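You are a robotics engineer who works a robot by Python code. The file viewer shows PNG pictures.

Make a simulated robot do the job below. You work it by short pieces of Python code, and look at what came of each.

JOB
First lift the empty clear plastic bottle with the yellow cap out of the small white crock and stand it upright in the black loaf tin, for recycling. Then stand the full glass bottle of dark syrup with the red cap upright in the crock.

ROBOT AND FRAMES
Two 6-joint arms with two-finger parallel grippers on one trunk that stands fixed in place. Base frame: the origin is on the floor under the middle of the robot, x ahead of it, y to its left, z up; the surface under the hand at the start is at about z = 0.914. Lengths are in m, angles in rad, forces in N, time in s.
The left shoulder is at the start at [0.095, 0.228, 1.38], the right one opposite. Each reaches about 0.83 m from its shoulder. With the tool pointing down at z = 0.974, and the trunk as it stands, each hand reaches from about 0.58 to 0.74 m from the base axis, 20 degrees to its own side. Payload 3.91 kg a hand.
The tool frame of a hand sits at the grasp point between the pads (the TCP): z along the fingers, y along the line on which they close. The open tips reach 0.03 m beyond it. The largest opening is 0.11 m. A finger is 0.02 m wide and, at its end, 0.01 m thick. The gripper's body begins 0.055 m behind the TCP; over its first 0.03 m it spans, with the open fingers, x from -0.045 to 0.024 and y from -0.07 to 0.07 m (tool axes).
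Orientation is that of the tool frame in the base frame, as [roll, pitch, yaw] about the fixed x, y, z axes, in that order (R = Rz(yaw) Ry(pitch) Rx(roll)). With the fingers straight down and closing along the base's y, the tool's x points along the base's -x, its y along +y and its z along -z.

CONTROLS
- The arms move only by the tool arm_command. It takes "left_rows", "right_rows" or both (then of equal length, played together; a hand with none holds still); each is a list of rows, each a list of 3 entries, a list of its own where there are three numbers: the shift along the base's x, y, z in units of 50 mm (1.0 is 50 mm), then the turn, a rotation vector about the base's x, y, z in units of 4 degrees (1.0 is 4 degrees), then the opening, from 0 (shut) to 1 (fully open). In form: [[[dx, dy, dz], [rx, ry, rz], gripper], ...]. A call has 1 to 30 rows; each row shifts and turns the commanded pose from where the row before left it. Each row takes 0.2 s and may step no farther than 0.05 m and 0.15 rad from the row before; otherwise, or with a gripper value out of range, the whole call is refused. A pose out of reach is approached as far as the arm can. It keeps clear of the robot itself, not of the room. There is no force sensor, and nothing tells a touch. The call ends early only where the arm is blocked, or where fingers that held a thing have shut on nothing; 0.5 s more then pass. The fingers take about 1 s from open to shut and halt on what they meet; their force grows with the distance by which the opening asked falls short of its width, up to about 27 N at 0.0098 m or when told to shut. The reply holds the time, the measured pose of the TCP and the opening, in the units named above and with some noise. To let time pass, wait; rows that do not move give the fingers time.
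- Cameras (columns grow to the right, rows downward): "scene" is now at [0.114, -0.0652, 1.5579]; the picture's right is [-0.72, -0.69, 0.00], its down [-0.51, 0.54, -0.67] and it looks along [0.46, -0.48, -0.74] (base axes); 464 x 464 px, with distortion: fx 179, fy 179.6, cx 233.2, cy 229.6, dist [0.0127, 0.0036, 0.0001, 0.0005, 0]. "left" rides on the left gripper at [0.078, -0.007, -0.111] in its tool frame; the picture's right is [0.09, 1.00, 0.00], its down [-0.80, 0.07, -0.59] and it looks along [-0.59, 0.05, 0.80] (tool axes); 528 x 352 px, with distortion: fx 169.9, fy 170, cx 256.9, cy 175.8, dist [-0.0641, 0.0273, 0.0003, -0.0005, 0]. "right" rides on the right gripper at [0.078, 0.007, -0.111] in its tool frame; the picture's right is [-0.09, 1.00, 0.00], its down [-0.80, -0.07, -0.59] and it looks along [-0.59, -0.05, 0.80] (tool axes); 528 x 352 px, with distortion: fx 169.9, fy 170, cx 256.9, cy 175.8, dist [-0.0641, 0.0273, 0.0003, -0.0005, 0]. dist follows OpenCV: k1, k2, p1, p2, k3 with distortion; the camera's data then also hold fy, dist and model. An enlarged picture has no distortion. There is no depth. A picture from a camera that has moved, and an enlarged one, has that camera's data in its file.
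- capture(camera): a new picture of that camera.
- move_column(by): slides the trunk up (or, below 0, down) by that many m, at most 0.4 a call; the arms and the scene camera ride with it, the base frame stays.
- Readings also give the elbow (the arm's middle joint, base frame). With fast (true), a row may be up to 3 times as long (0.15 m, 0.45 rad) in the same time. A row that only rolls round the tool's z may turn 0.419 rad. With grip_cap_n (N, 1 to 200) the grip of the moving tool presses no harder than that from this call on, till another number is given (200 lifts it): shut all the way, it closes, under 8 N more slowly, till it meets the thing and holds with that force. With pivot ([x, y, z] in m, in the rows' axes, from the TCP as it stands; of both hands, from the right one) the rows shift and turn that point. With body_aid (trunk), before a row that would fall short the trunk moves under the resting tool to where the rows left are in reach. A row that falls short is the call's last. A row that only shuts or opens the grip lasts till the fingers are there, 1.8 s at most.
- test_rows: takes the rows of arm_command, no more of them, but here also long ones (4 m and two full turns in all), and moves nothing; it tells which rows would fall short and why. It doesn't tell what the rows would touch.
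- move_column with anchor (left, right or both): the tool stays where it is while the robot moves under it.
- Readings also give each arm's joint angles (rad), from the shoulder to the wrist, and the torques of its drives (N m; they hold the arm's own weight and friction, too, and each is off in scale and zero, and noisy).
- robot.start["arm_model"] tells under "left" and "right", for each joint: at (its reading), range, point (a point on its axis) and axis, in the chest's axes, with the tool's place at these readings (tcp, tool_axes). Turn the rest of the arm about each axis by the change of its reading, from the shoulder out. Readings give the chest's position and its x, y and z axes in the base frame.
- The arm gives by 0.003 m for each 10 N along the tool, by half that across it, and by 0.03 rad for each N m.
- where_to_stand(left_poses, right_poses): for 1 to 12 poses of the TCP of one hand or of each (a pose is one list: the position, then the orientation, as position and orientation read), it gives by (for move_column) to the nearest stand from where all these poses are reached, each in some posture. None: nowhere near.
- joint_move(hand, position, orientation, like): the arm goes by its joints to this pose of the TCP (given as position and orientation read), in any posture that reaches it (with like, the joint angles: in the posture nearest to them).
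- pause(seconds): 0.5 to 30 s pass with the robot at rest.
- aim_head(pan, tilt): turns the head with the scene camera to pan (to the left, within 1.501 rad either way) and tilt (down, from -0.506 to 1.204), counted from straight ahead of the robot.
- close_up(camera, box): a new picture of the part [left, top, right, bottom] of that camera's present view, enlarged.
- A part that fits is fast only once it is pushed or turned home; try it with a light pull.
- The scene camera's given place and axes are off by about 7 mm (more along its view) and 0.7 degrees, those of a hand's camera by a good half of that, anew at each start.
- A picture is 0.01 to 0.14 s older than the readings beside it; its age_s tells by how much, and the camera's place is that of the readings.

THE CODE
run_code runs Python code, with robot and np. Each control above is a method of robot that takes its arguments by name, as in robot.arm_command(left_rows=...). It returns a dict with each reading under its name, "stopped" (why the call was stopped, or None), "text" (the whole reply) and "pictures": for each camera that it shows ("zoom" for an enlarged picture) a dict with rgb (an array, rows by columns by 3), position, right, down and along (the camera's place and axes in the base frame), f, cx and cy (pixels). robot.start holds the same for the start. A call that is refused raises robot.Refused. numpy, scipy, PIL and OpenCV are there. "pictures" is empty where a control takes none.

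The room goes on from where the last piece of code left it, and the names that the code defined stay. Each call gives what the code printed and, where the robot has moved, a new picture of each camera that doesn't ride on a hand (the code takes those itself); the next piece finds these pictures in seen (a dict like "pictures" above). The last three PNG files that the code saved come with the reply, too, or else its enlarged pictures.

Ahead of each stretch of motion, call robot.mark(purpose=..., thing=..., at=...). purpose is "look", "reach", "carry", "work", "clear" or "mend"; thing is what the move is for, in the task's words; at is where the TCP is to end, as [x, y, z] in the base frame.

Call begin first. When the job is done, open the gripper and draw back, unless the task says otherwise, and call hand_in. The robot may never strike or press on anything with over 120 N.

Request:
begin()

```text
The code runs in /workdir/runs/start0.
t: 0.0
left_position: [0.5963, -0.0953, 1.4366]
left_orientation: [3.141, -0.003, 3.141]
left_finger_gap: 0.1098
left_joint angles: [2.129, -0.15, 0.0, 0.028, 0.485, -1.981, 0.581]
left_joint torques: [19.35, 8.41, 0.99, 6.07, -0.09, -0.22, -0.05]
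left_elbow: [0.3595, 0.0474, 1.5288]
right_position: [0.3651, -0.4098, 1.3537]
right_orientation: [3.14, 0.0, 3.142]
right_finger_gap: 0.11
right_joint angles: [0.086, 2.332, 0.0, 2.012, 2.307, -1.347, 0.344]
right_joint torques: [5.68, 10.86, -0.14, -3.63, 0.03, -0.07, -0.14]
right_elbow: [0.0844, -0.4881, 1.5966]
trunk travel left (down, up): [-0.85, 0.09]
chest position: [0.0051, -0.0033, 1.3539]
chest axes: [[1.0, 0.0, -0.0037], [0.0, 1.0, 0.0026], [0.0037, -0.0026, 1.0]]
head pan, tilt: [-0.81, 0.834]
at 0 s; pictures: scene
```

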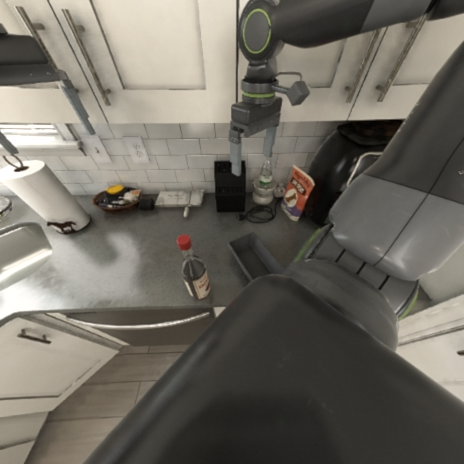

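```python
import json
from PIL import Image
print(robot.start.keys())
print(robot.start['arm_model'])
def meta(p): 
    return {k:(np.round(v,4).tolist() if k!='model' and not isinstance(v,str) else v) for k,v in p.items() if k!='rgb'}
def save(p,name,s=2):
    im=Image.fromarray(p['rgb']); im=im.resize((int(im.width*s),int(im.height*s)),Image.LANCZOS); im.save(name)
P={}
for c in ['scene','left','right']:
    r=robot.capture(camera=c); P[c]=r['pictures'][c]; print(c,meta(P[c])); save(P[c],c+'.png')
```

```text
dict_keys(['stopped', 'text', 't', 'left_position', 'left_orientation', 'left_finger_gap', 'left_joint angles', 'left_joint torques', 'left_elbow', 'right_position', 'right_orientation', 'right_finger_gap', 'right_joint angles', 'right_joint torques', 'right_elbow', 'trunk travel left (down, up)', 'chest position', 'chest axes', 'head pan, tilt', 'pictures', 'arm_model'])
{'left': {'at': [2.12983, -0.14923, 0.0, 0.02758, 0.48538, -1.98112, 0.58119], 'range': [[-1.15192, 2.96706], [-0.40143, 2.56563], [0.0, 0.0], [0.03491, 2.51327], [-2.86234, 2.86234], [-2.00713, 2.00713], [-3.00197, 3.00197]], 'point': [[0.0749, 0.1685, 0.0], [0.0895, 0.232, 0.0256], [0.1714, 0.1799, 0.0657], [0.3517, 0.0541, 0.1755], [0.4338, 0.0113, 0.1968], [0.5846, -0.0877, 0.2765], [0.5848, -0.0878, 0.2215]], 'axis': [[0.0009, -0.9695, -0.2449], [-0.5334, -0.2076, 0.82], [0.0, 0.0, 0.0], [-0.328, -0.8428, -0.4267], [-0.7647, 0.5021, -0.404], [-0.5489, -0.8359, 0.0001], [-0.0046, 0.0031, 1.0]], 'slides': [False, False, False, False, False, False, False], 'tcp': [0.5855, -0.0883, 0.0865], 'tool_axes': [[-1.0, -0.0001, -0.0046], [-0.0001, 1.0, -0.0031], [0.0046, -0.0031, -1.0]]}, 'right': {'at': [0.0857, 2.33193, 0.0, 2.01219, 2.30785, -1.34722, 0.34331], 'range': [[-1.15192, 2.96706], [-0.40143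, 2.56563], [0.0, 0.0], [0.03491, 2.51327], [-2.86234, 2.86234], [-2.00713, 2.00713], [-3.00197, 3.00197]], 'point': [[0.0749, -0.1615, 0.0009], [0.0764, -0.2315, 0.0011], [0.0718, -0.3074, 0.0736], [0.0808, -0.484, 0.2443], [0.1738, -0.4665, 0.2374], [0.3552, -0.4018, 0.1947], [0.3556, -0.402, 0.1397]], 'axis': [[-0.0009, -0.9683, 0.2499], [-0.996, -0.0214, -0.0865], [0.0, 0.0, 0.0], [-0.0773, 0.6908, 0.7189], [0.9195, 0.3281, -0.2164], [0.3373, -0.9414, 0.006], [0.0072, -0.0037, -1.0]], 'slides': [False, False, False, False, False, False, False], 'tcp': [0.3565, -0.4025, 0.0047], 'tool_axes': [[-1.0, -0.0008, -0.0072], [-0.0007, 1.0, -0.0037], [0.0072, -0.0037, -1.0]]}}
scene {'position': [0.114, -0.0652, 1.5579], 'right': [-0.7242, -0.6896, 0.0009], 'down': [-0.5134, 0.5383, -0.6683], 'along': [0.4604, -0.4845, -0.7439], 'f': 179.0, 'cx': 233.2, 'cy': 229.6, 'fy': 179.6, 'dist': [0.0127, 0.0036, 0.0001, 0.0005, 0.0], 'model': 'radial', 'age_s': 0.033}
left {'position': [0.5178, -0.1016, 1.5476], 'right': [-0.0882, 0.9961, 0.0029], 'down': [0.802, 0.0694, 0.5932], 'along': [0.5907, 0.0546, -0.805], 'f': 169.9, 'cx': 256.9, 'cy': 175.8, 'fy': 170.0, 'dist': [-0.0641, 0.0273, 0.0003, -0.0005, 0.0], 'model': 'radial', 'age_s': 0.027}
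right {'position': [0.2888, -0.4021, 1.4652], 'right': [0.0875, 0.9962, 0.0019], 'down': [0.8004, -0.0715, 0.5952], 'along': [0.593, -0.0506, -0.8036], 'f': 169.9, 'cx': 256.9, 'cy': 175.8, 'fy': 170.0, 'dist': [-0.0641, 0.0273, 0.0003, -0.0005, 0.0], 'model': 'radial', 'age_s': 0.024}
at 0 s; pictures: scene.png, left.png, right.png
```

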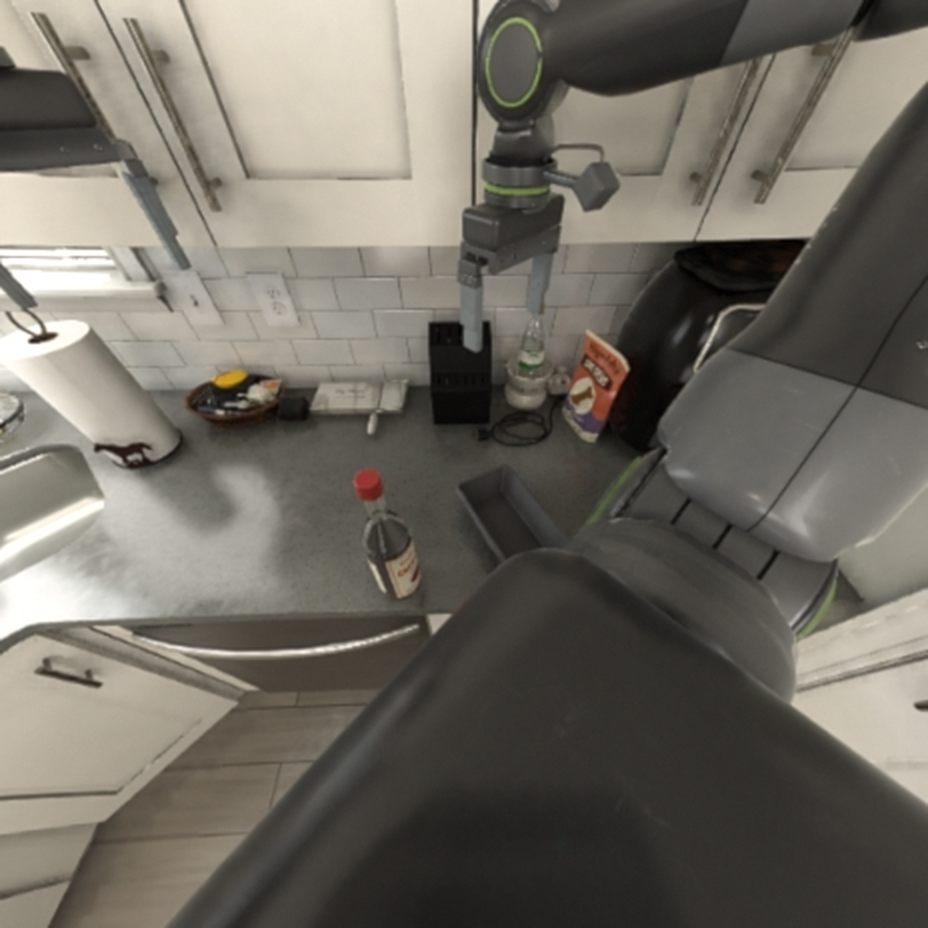

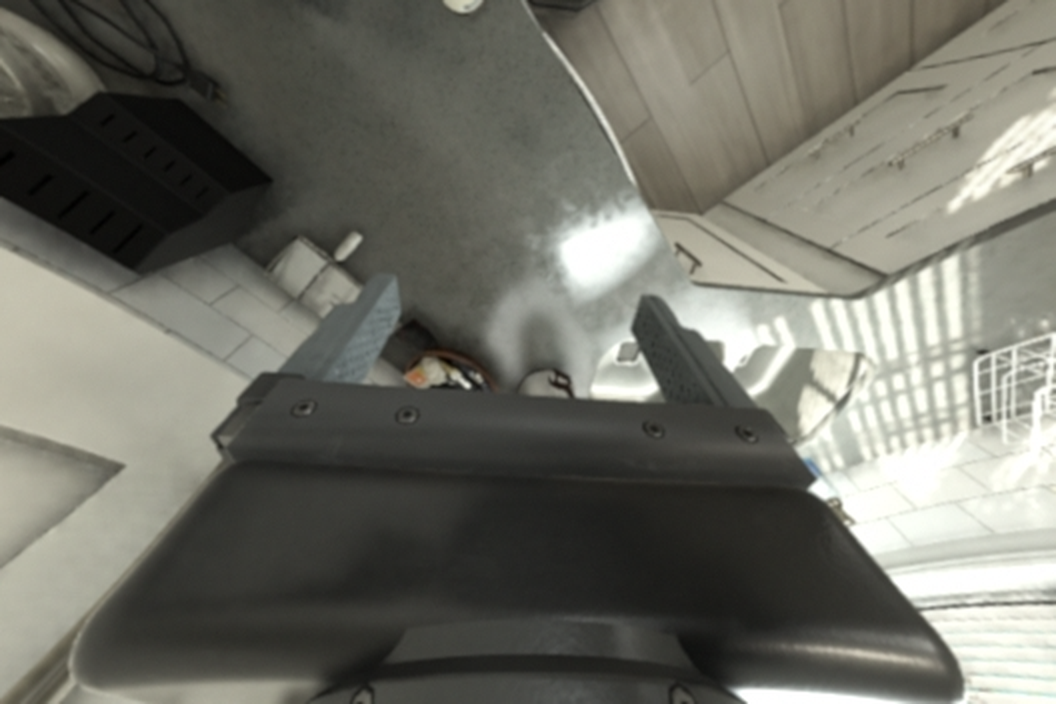

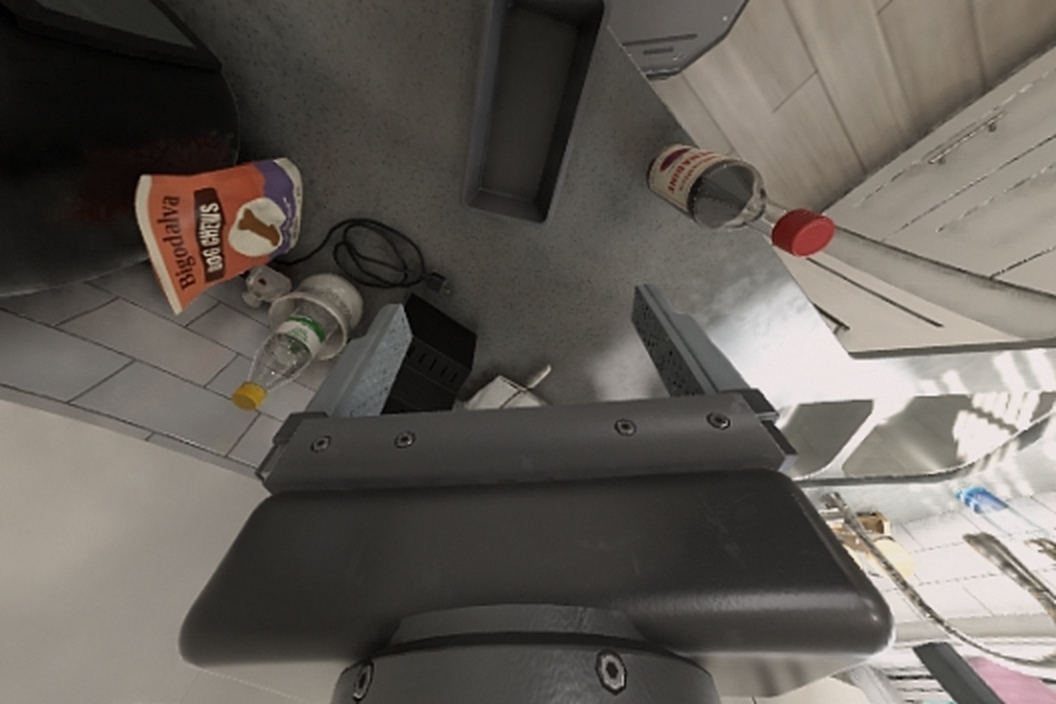

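```python
Z={}
def cu(cam,box,name):
    r=robot.close_up(camera=cam,box=box); p=r['pictures']['zoom']; Z[name]=p; print(name,p['rgb'].shape,meta(p)); 
    save(p,name+'.png',1 if p['rgb'].shape[1]>700 else 2); return p
cu('scene',[205,130,315,240],'s_crock')
cu('right',[100,115,220,215],'r_crock')
cu('scene',[160,215,300,315],'s_syr')
```

```text
s_crock (464, 464, 3) {'position': [0.114, -0.0652, 1.5579], 'right': [-0.7242, -0.6896, 0.0009], 'down': [-0.5134, 0.5383, -0.6683], 'along': [0.4604, -0.4845, -0.7439], 'f': 757.1, 'cx': 119.0, 'cy': 419.1, 'age_s': 0.033}
r_crock (354, 528, 3) {'position': [0.2888, -0.4021, 1.4652], 'right': [0.0875, 0.9962, 0.0019], 'down': [0.8004, -0.0715, 0.5952], 'along': [0.593, -0.0506, -0.8036], 'f': 580.5, 'cx': 605.2, 'cy': 215.4, 'age_s': 0.024}
s_syr (464, 464, 3) {'position': [0.114, -0.0652, 1.5579], 'right': [-0.7242, -0.6896, 0.0009], 'down': [-0.5134, 0.5383, -0.6683], 'along': [0.4604, -0.4845, -0.7439], 'f': 594.6, 'cx': 242.7, 'cy': 115.1, 'age_s': 0.033}
at 0 s; pictures: s_crock.png, r_crock.png, s_syr.png
```

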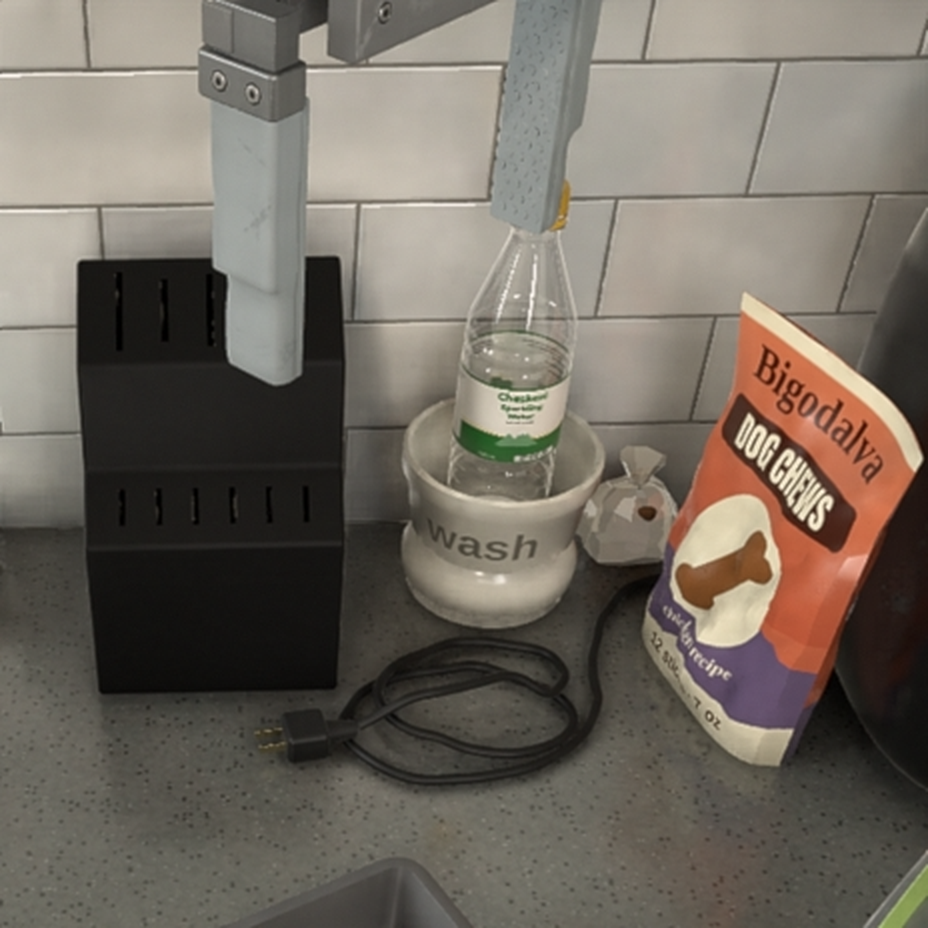

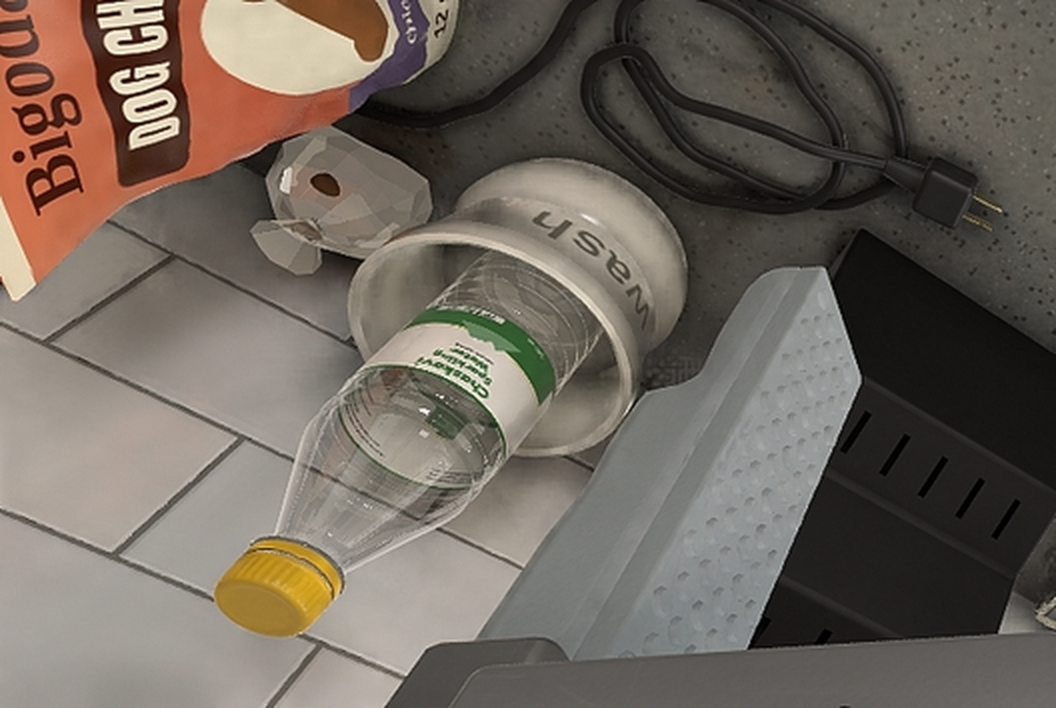

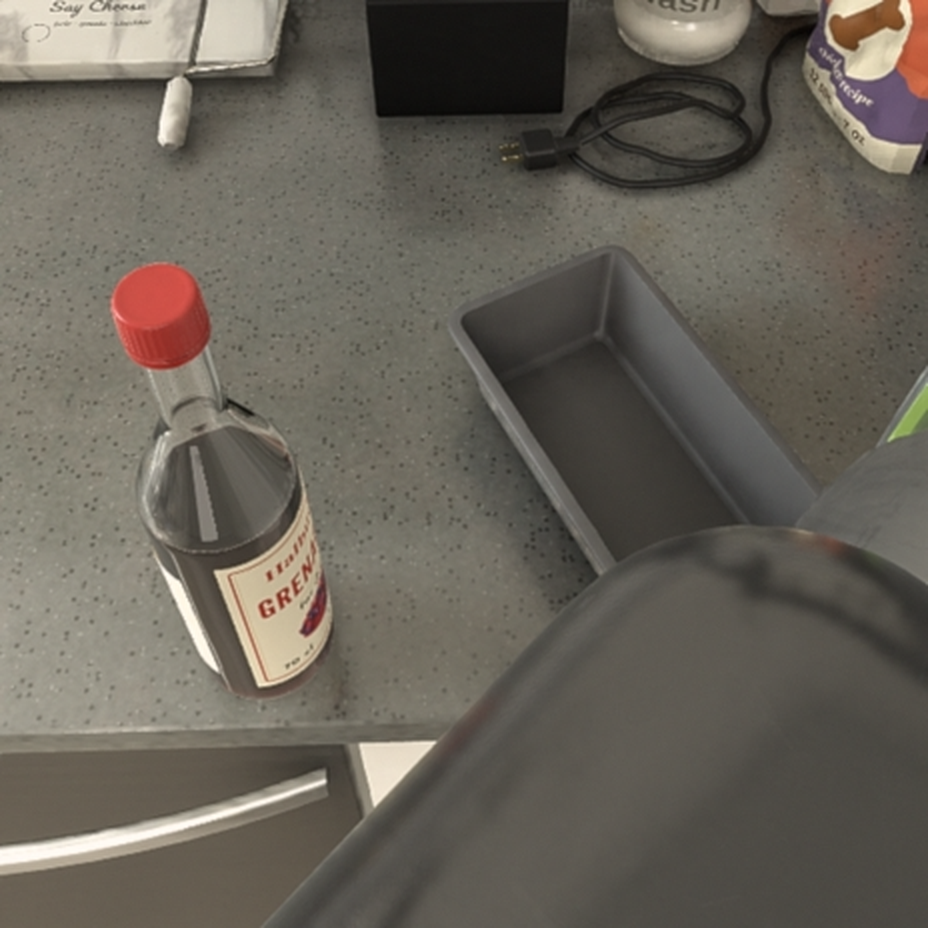

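```python
cu('right',[310,55,430,145],'r_syr')
cu('right',[215,0,335,125],'r_tin')
cu('scene',[100,60,400,260],'s_wide')
```

```text
r_syr (354, 528, 3) {'position': [0.2888, -0.4021, 1.4652], 'right': [0.0875, 0.9962, 0.0019], 'down': [0.8004, -0.0715, 0.5952], 'along': [0.593, -0.0506, -0.8036], 'f': 636.1, 'cx': -173.7, 'cy': 470.2, 'age_s': 0.024}
r_tin (354, 528, 3) {'position': [0.2888, -0.4021, 1.4652], 'right': [0.0875, 0.9962, 0.0019], 'down': [0.8004, -0.0715, 0.5952], 'along': [0.593, -0.0506, -0.8036], 'f': 456.8, 'cx': 213.1, 'cy': 491.4, 'age_s': 0.024}
s_wide (464, 464, 3) {'position': [0.114, -0.0652, 1.5579], 'right': [-0.7242, -0.6896, 0.0009], 'down': [-0.5134, 0.5383, -0.6683], 'along': [0.4604, -0.4845, -0.7439], 'f': 280.1, 'cx': 206.8, 'cy': 338.6, 'age_s': 0.033}
at 0 s; pictures: r_syr.png, r_tin.png, s_wide.png
```

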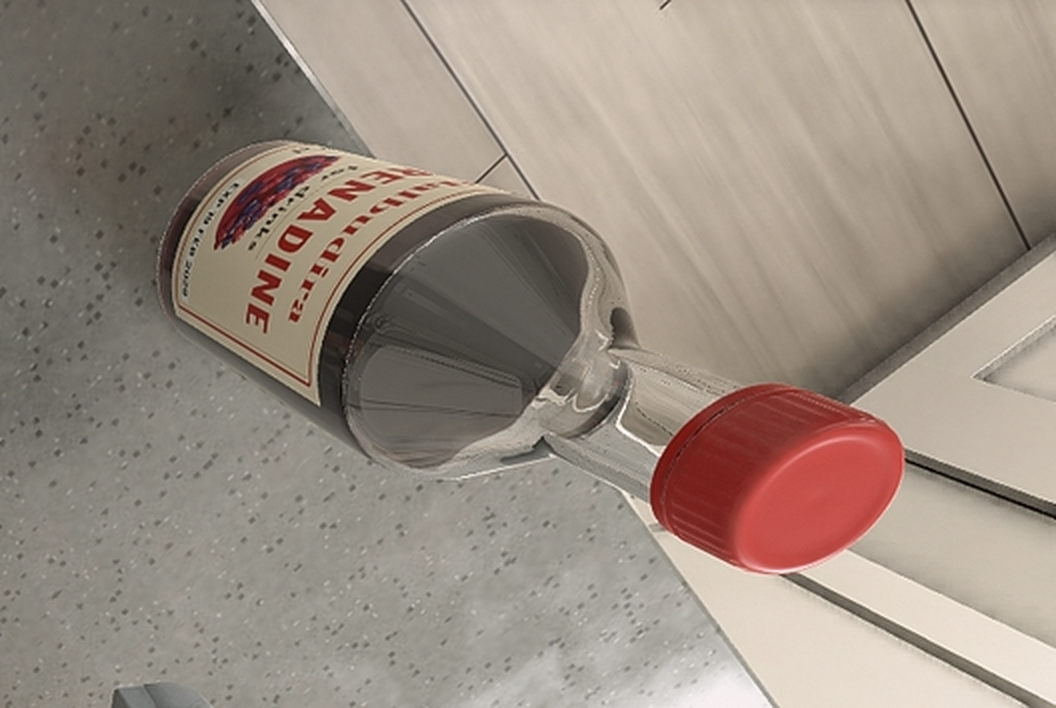

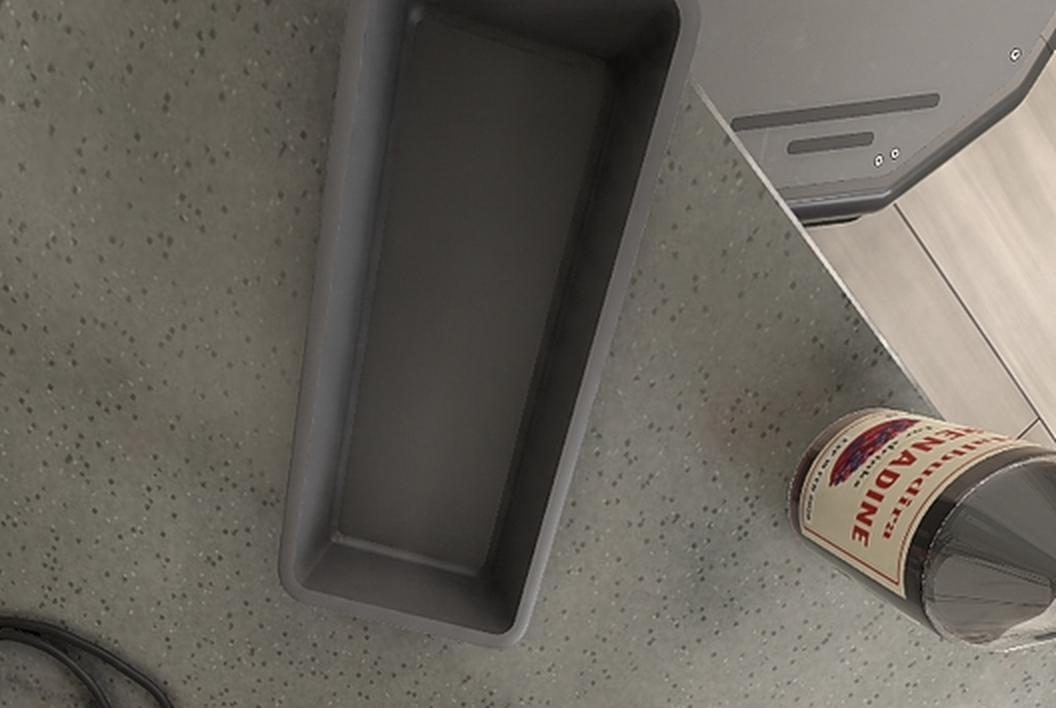

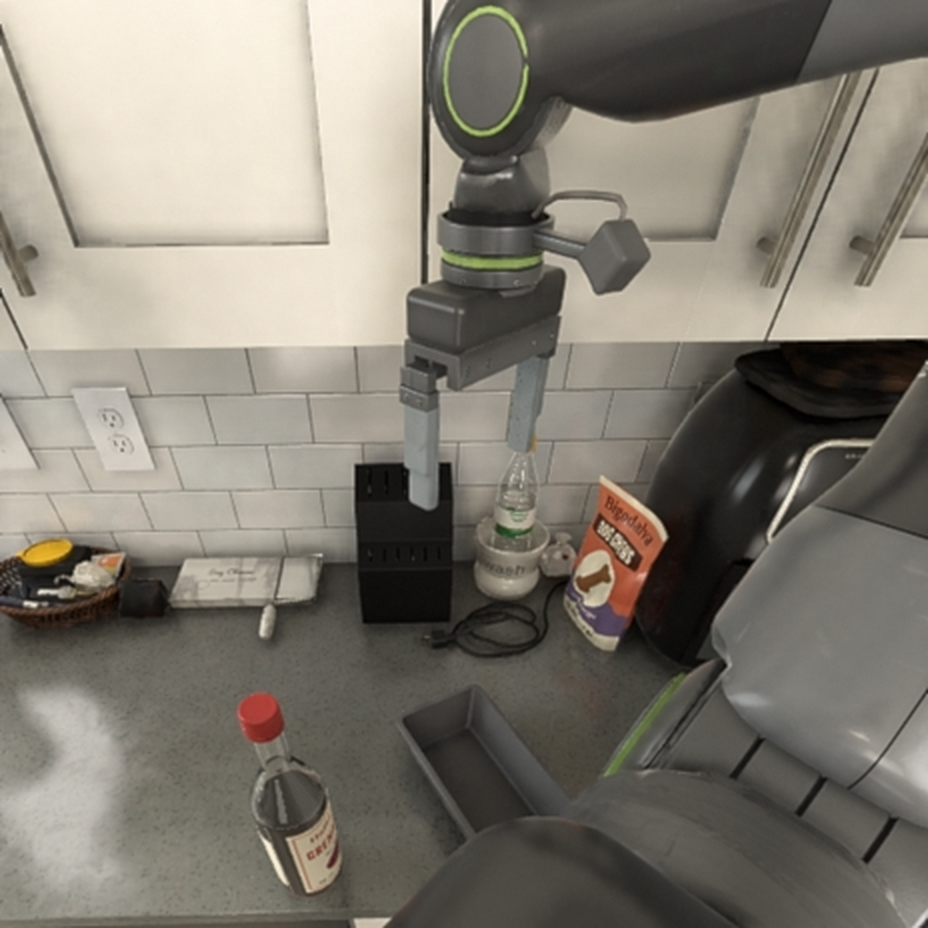

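```python
import cv2
def ray(p,u,v,s=2):
    u=(u+0.5)/s-0.5; v=(v+0.5)/s-0.5
    fx=p['f']; fy=p.get('fy',fx)
    if p.get('dist') is not None:
        K=np.array([[fx,0,p['cx']],[0,fy,p['cy']],[0,0,1.]])
        x,y=cv2.undistortPointsIter(np.array([[[u,v]]],float),K,np.array(p['dist'],float),None,None,(3,100,1e-9))[0,0]
    else: x=(u-p['cx'])/fx; y=(v-p['cy'])/fy
    d=x*np.array(p['right'])+y*np.array(p['down'])+np.array(p['along'])
    return np.array(p['position'],float), d/np.linalg.norm(d)
def onz(p,u,v,z,s=2):
    o,d=ray(p,u,v,s); return o+d*(z-o[2])/d[2]
def tri(*rs):
    A=np.zeros((3,3));b=np.zeros(3)
    for o,d in rs:
        M=np.eye(3)-np.outer(d,d);A+=M;b+=M@o
    X=np.linalg.solve(A,b)
    return X,[float(np.linalg.norm(np.cross(X-o,d))) for o,d in rs]
def proj(p,X,s=2):
    X=np.atleast_2d(X)-np.array(p['position'])
    c=np.stack([X@np.array(p['right']),X@np.array(p['down']),X@np.array(p['along'])],1)
    x=c[:,0]/c[:,2];y=c[:,1]/c[:,2]
    if p.get('dist') is not None:
        k1,k2,p1,p2,k3=p['dist'];r2=x*x+y*y;k=1+k1*r2+k2*r2*r2+k3*r2**3
        x,y=x*k+2*p1*x*y+p2*(r2+2*x*x),y*k+p1*(r2+2*y*y)+2*p2*x*y
    return np.stack([(p['f']*x+p['cx']+.5)*s-.5,(p.get('fy',p['f'])*y+p['cy']+.5)*s-.5],1)
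np.set_printoptions(precision=4,suppress=True)
print('red cap top',tri(ray(Z['s_syr'],156,294),ray(Z['r_syr'],817,497)))
print('plug tip',tri(ray(Z['s_crock'],257,734),ray(Z['r_crock'],991,229)))
print('knife block corner R bottom',tri(ray(Z['s_crock'],336,687),ray(Z['r_crock'],863,230)))
print('brown dot',tri(ray(Z['s_crock'],648,513),ray(Z['r_crock'],324,184)))
print('pouch top corner',tri(ray(Z['s_crock'],745,294),ray(Z['r_crock'],15,299)))
print('tin far-right rim',tri(ray(Z['s_syr'],616,248),ray(Z['r_tin'],284,592)))
print('tin far-left rim',tri(ray(Z['s_syr'],451,318),ray(Z['r_tin'],521,641)))
print('tin far-right bottom',tri(ray(Z['s_syr'],602,335),ray(Z['r_tin'],337,539)))
print('counter edge',onz(Z['s_syr'],0,737,.914),onz(Z['s_syr'],440,725,.914),onz(Z['r_tin'],700,90,.914),onz(Z['r_tin'],930,405,.914))
print('wall base',onz(Z['s_crock'],20,528,.914),onz(Z['s_crock'],380,522,.914),onz(Z['s_wide'],150,567,.914))
print('crock front base',onz(Z['s_crock'],490,627,.914))
print('yellow cap ~',tri(ray(Z['s_crock'],543,190),ray(Z['r_crock'],262,603)))
```

```text
red cap top (array([ 0.3887, -0.1814,  1.216 ]), [0.002675042708522033, 0.002675042708522127])
plug tip (array([ 0.5412, -0.532 ,  0.9438]), [0.0013644003100531498, 0.0013644003100533137])
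knife block corner R bottom (array([ 0.5368, -0.5963,  0.9413]), [0.0008900133449673227, 0.0008900133449672597])
brown dot (array([ 0.4687, -0.8073,  0.9917]), [0.0009487471883865253, 0.0009487471883865155])
pouch top corner (array([ 0.4269, -0.7661,  1.1689]), [0.002057913017115705, 0.002057913017115501])
tin far-right rim (array([ 0.3949, -0.4806,  0.991 ]), [0.00022389419599734244, 0.00022389419599723858])
tin far-left rim (array([ 0.4273, -0.3658,  0.997 ]), [0.0006971901447995824, 0.0006971901447998792])
tin far-right bottom (array([ 0.383 , -0.4577,  0.9333]), [0.0007843105025950761, 0.0007843105025952643])
counter edge [ 0.4505 -0.0486  0.914 ] [ 0.2873 -0.2128  0.914 ] [ 0.2238 -0.2758  0.914 ] [ 0.3517 -0.1481  0.914 ]
wall base [ 0.8251 -0.5908  0.914 ] [ 0.6471 -0.7704  0.914 ] [ 1.0639 -0.3447  0.914 ]
crock front base [ 0.5218 -0.7328  0.914 ]
yellow cap ~ (array([ 0.5176, -0.7126,  1.2109]), [0.0016449424047833752, 0.001644942404783357])
at 0 s; pictures: none, as the robot has not moved
```

```python
def tiles(cam,x0,y0,x1,y1,w,h):
    T=[]
    for y in np.arange(y0,y1-h/2,h*0.9):
        for x in np.arange(x0,x1-w/2,w*0.9):
            W,H=(464,464) if cam=='scene' else (528,352)
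            b=[int(x),int(y),int(min(x+w,W)),int(min(y+h,H))]
            T.append(robot.close_up(camera=cam,box=b)['pictures']['zoom'])
    return T
TS=tiles('scene',90,170,340,320,78,78)
TR=tiles('right',100,0,420,200,105,70)
TL=tiles('left',0,0,330,190,105,70)
print(len(TS),len(TR),len(TL))
res=0.001
xs=np.arange(0.1,0.95,res); ys=np.arange(-0.9,0.1,res)
def ortho(T,z=0.914):
    X,Y=np.meshgrid(xs,ys,indexing='ij'); pts=np.stack([X.ravel(),Y.ravel(),np.full(X.size,z)],1)
    out=np.zeros(X.shape+(3,),np.uint8); best=np.zeros(X.shape)
    for p in T:
        uv=proj(p,pts,1).reshape(X.shape+(2,)).astype(np.float32)
        H,W=p['rgb'].shape[:2]
        m=np.minimum(np.minimum(uv[...,0],W-1-uv[...,0]),np.minimum(uv[...,1],H-1-uv[...,1]))
        im=cv2.remap(p['rgb'],uv[...,0],uv[...,1],cv2.INTER_CUBIC)
        k=m>best; out[k]=im[k]; best[k]=m[k]
    return out
OS,OR_,OL=ortho(TS),ortho(TR),ortho(TL)
Image.fromarray(OS).save('os.png');Image.fromarray(OR_).save('or.png');Image.fromarray(OL).save('ol.png')
```

```text
8 9 9
at 0 s; pictures: os.png, or.png, ol.png
```

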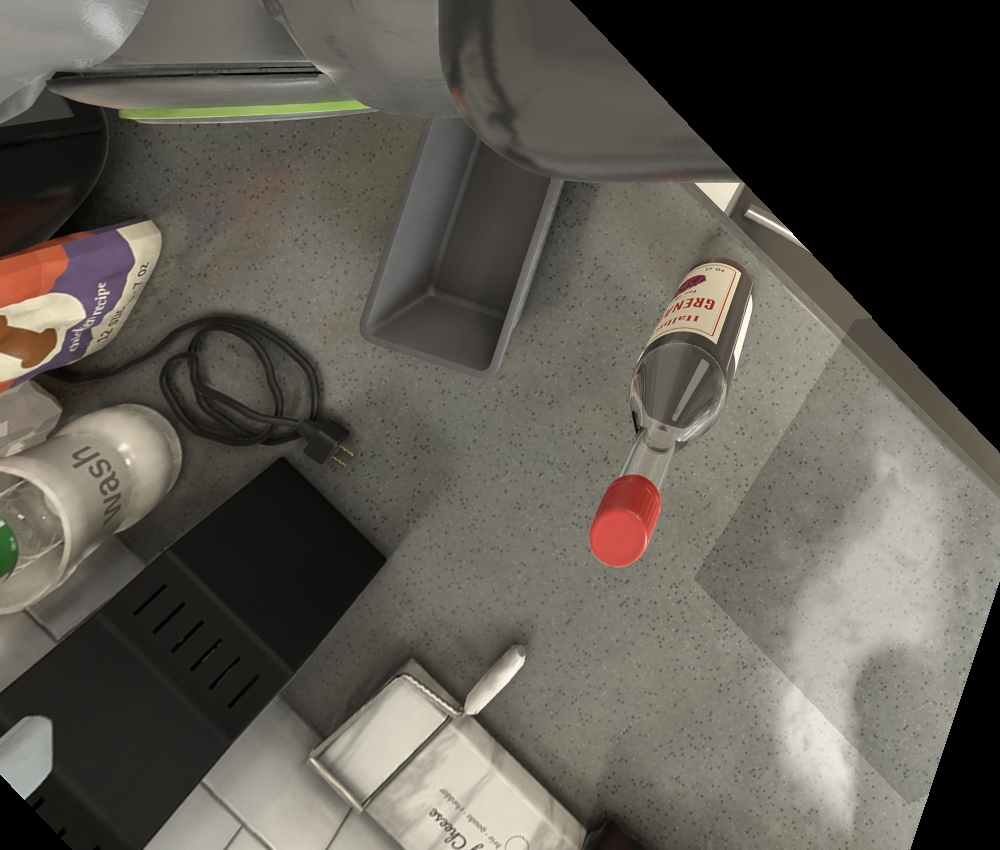

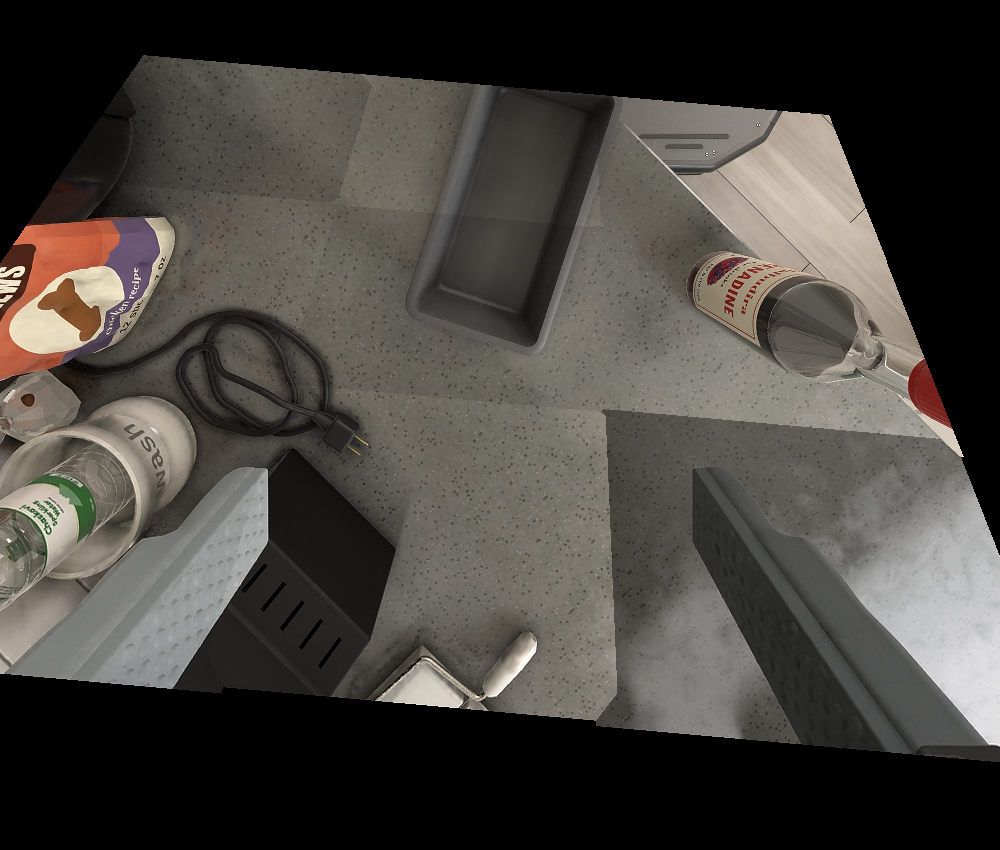

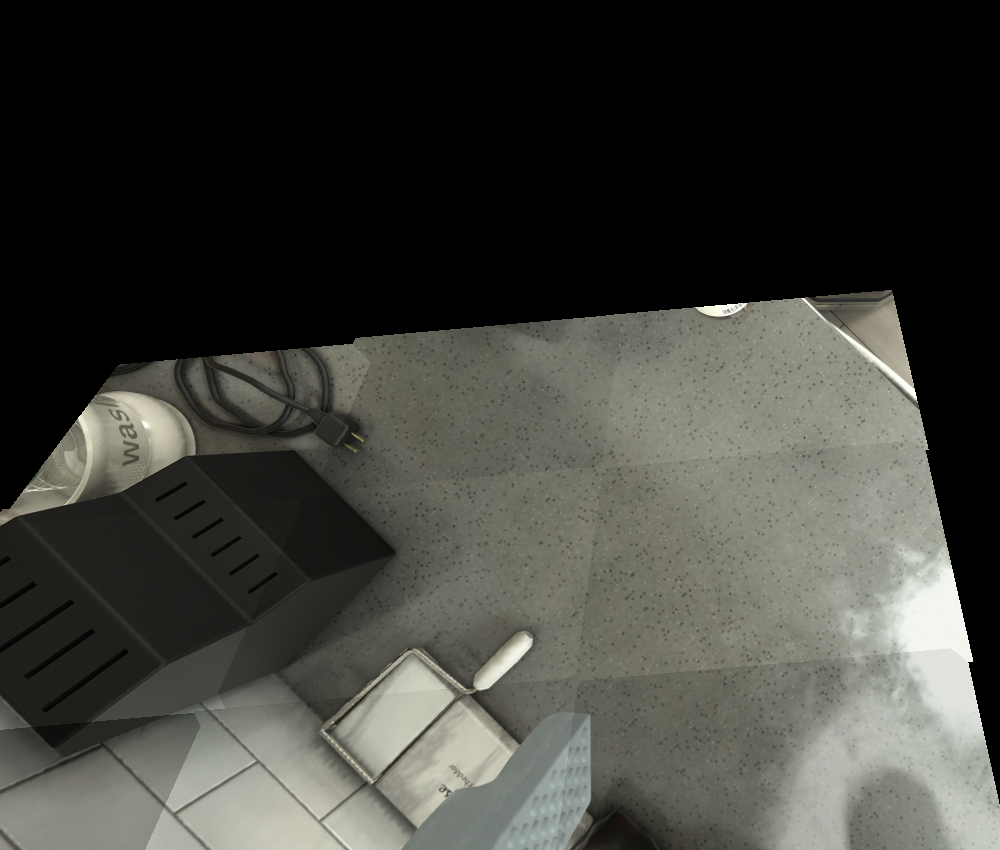

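```python
from scipy.spatial.transform import Rotation as Rot
from scipy.optimize import least_squares
def hp(O):
    g=cv2.cvtColor(O,cv2.COLOR_RGB2GRAY).astype(np.float32)+5
    g=np.log(g); return np.clip(cv2.GaussianBlur(g,(0,0),0.9)-cv2.GaussianBlur(g,(0,0),3.5),-.15,.15)
def match(A,B,h=22,sr=25):
    a,b=hp(A),hp(B);M=[]
    for i in range(h+sr,a.shape[0]-h-sr,30):
        for j in range(h+sr,a.shape[1]-h-sr,30):
            t=a[i-h:i+h+1,j-h:j+h+1]
            if t.std()<0.01 or t.std()>0.05 or A[i-h:i+h+1,j-h:j+h+1].min()<15: continue
            r=cv2.matchTemplate(b[i-h-sr:i+h+sr+1,j-h-sr:j+h+sr+1],t,cv2.TM_CCOEFF_NORMED)
            k=np.unravel_index(r.argmax(),r.shape)
            r2=r.copy();r2[max(0,k[0]-4):k[0]+5,max(0,k[1]-4):k[1]+5]=0
            if r[k]>0.7 and r2.max()<0.45 and 0<k[0]<2*sr and 0<k[1]<2*sr:
                sp=lambda m,c,p:0.5*(m-p)/(m-2*c+p)
                di=k[0]-sr+sp(r[k[0]-1,k[1]],r[k],r[k[0]+1,k[1]]);dj=k[1]-sr+sp(r[k[0],k[1]-1],r[k],r[k[0],k[1]+1])
                M.append([xs[i],ys[j],xs[i]+di*res,ys[j]+dj*res])
    return np.array(M)
MM={('right','scene'):match(OR_,OS),('left','scene'):match(OL,OS),('right','left'):match(OR_,OL)}
for k,M in MM.items(): print(k,len(M),(M[:,2:]-M[:,:2]).mean(0),(M[:,2:]-M[:,:2]).std(0))
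cams=['scene','right','left']
def remapxy(c,x,xy,z):
    i=cams.index(c)*6; o=np.array(P[c]['position']); d=np.c_[xy,np.full(len(xy),.914)]-o
    d=Rot.from_rotvec(x[i+3:i+6]).apply(d); o=o+x[i:i+3]
    return (o+d*((z-o[2])/d[:,2:3]))[:,:2]
sig=np.r_[[.005]*3,[.009]*3,[.003]*3,[.005]*3,[.003]*3,[.005]*3,.002]
def f(x):
    r=[x/sig]
    for (a,b),M in MM.items(): r.append(((remapxy(a,x,M[:,:2],.914+x[18])-remapxy(b,x,M[:,2:],.914+x[18]))/0.001).ravel())
    return np.concatenate(r)
s=least_squares(f,np.zeros(19),x_scale=sig,loss='soft_l1');xc=s.x
print(xc[:18].reshape(3,6),xc[18],np.std(s.fun[19:]))
print(np.sqrt(np.diag(np.linalg.inv(s.jac.T@s.jac))))
# corrections in the camera's own axes
COR={}
for i,c in enumerate(cams):
    R=np.array([P[c]['right'],P[c]['down'],P[c]['along']])
    COR[c]=(R@xc[6*i:6*i+3],R@xc[6*i+3:6*i+6])
def cor(p,c):
    q=dict(p);R=np.array([p['right'],p['down'],p['along']]);t,w=COR[c]
    q['position']=np.array(p['position'])+R.T@t;Q=Rot.from_rotvec(R.T@w)
    for k in['right','down','along']:q[k]=Q.apply(np.array(p[k]))
    return q
C={k:cor(v,{'s':'scene','r':'right','l':'left'}[k[0]]) for k,v in Z.items()}
PC={c:cor(P[c],c) for c in cams}
def da(X): X=np.array(X); return np.array([(X[0]-X[1])/2**.5,(X[0]+X[1])/2**.5,X[2]])
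def xyz(d,a,z): return np.array([(d+a)/2**.5,(a-d)/2**.5,z])
def T(n,*o):
    X,e=tri(*[ray(*k) for k in o]);print(n,X,'daz',da(X),np.round(e,4));return X
T('red cap top',(C['s_syr'],156,294),(C['r_syr'],817,497))
T('knife corner',(C['s_crock'],336,687),(C['r_crock'],863,230))
T('brown dot',(C['s_crock'],648,513),(C['r_crock'],324,184))
T('pouch top corner',(C['s_crock'],745,294),(C['r_crock'],15,299))
T('pouch top corner2',(C['s_crock'],921,459),(PC['right'],141,175))
T('tin FR rim',(C['s_syr'],616,248),(C['r_tin'],284,592))
T('tin FL rim',(C['s_syr'],451,318),(C['r_tin'],521,641))
T('tin FR bot',(C['s_syr'],602,335),(C['r_tin'],337,539))
T('yellow cap',(C['s_crock'],543,190),(C['r_crock'],262,603))
print('wall',[da(onz(C['s_crock'],*k,.914)) for k in[(20,528),(380,522)]])
```

```text
('right', 'scene') 120 [ 0.0063 -0.0059] [0.0031 0.0037]
('left', 'scene') 158 [ 0.0067 -0.0055] [0.0015 0.0017]
('right', 'left') 89 [0.0018 0.0025] [0.0014 0.0009]
[[-0.0018 -0.0039 -0.0082  0.0034 -0.0033  0.0031]
 [-0.0025  0.0006  0.0028 -0.004  -0.0065  0.0017]
 [ 0.0048  0.0006 -0.0015 -0.0059  0.0044 -0.0017]] 0.0003758736722177744 0.6001785208300588
[0.0033 0.0025 0.0028 0.0011 0.0011 0.0035 0.0032 0.0023 0.0025 0.0012
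 0.0016 0.0034 0.0036 0.0023 0.0028 0.0021 0.0022 0.0035 0.002 ]
red cap top [ 0.3861 -0.1808  1.2152] daz [0.4008 0.1452 1.2152] [0. 0.]
knife corner [ 0.5496 -0.608   0.9194] daz [ 0.8185 -0.0413  0.9194] [0.0006 0.0006]
brown dot [ 0.4875 -0.8443  0.9549] daz [ 0.9417 -0.2523  0.9549] [0.0001 0.0001]
pouch top corner [ 0.4476 -0.8144  1.1342] daz [ 0.8924 -0.2594  1.1342] [0.0002 0.0002]
pouch top corner2 [ 0.3087 -0.7523  1.1244] daz [ 0.7502 -0.3136  1.1244] [0.0006 0.0006]
tin FR rim [ 0.3991 -0.4849  0.9778] daz [ 0.625  -0.0607  0.9778] [0.0003 0.0003]
tin FL rim [ 0.4299 -0.3666  0.9887] daz [0.5632 0.0448 0.9887] [0.0008 0.0008]
tin FR bot [ 0.3867 -0.461   0.9206] daz [ 0.5995 -0.0526  0.9206] [0.0012 0.0012]
yellow cap [ 0.5519 -0.7626  1.1759] daz [ 0.9295 -0.149   1.1759] [0.0003 0.0003]
wall [array([0.992 , 0.1658, 0.914 ]), array([ 0.9922, -0.0838,  0.914 ])]
at 0 s; pictures: none, as the robot has not moved
```

```python
cu('right',[0,170,150,270],'r_cab')
cu('left',[0,0,200,230],'l_cab')
cu('scene',[232,140,310,218],'s_crock2')
```

```text
r_cab (354, 528, 3) {'position': [0.2888, -0.4021, 1.4652], 'right': [0.0875, 0.9962, 0.0019], 'down': [0.8004, -0.0715, 0.5952], 'along': [0.593, -0.0506, -0.8036], 'f': 582.7, 'cx': 892.2, 'cy': 20.8, 'age_s': 0.024}
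l_cab (354, 528, 3) {'position': [0.5178, -0.1016, 1.5476], 'right': [-0.0882, 0.9961, 0.0029], 'down': [0.802, 0.0694, 0.5932], 'along': [0.5907, 0.0546, -0.805], 'f': 252.1, 'cx': 464.3, 'cy': 270.8, 'age_s': 0.027}
s_crock2 (464, 464, 3) {'position': [0.114, -0.0652, 1.5579], 'right': [-0.7242, -0.6896, 0.0009], 'down': [-0.5134, 0.5383, -0.6683], 'along': [0.4604, -0.4845, -0.7439], 'f': 1068.2, 'cx': 7.0, 'cy': 531.9, 'age_s': 0.033}
at 0 s; pictures: r_cab.png, l_cab.png, s_crock2.png
```

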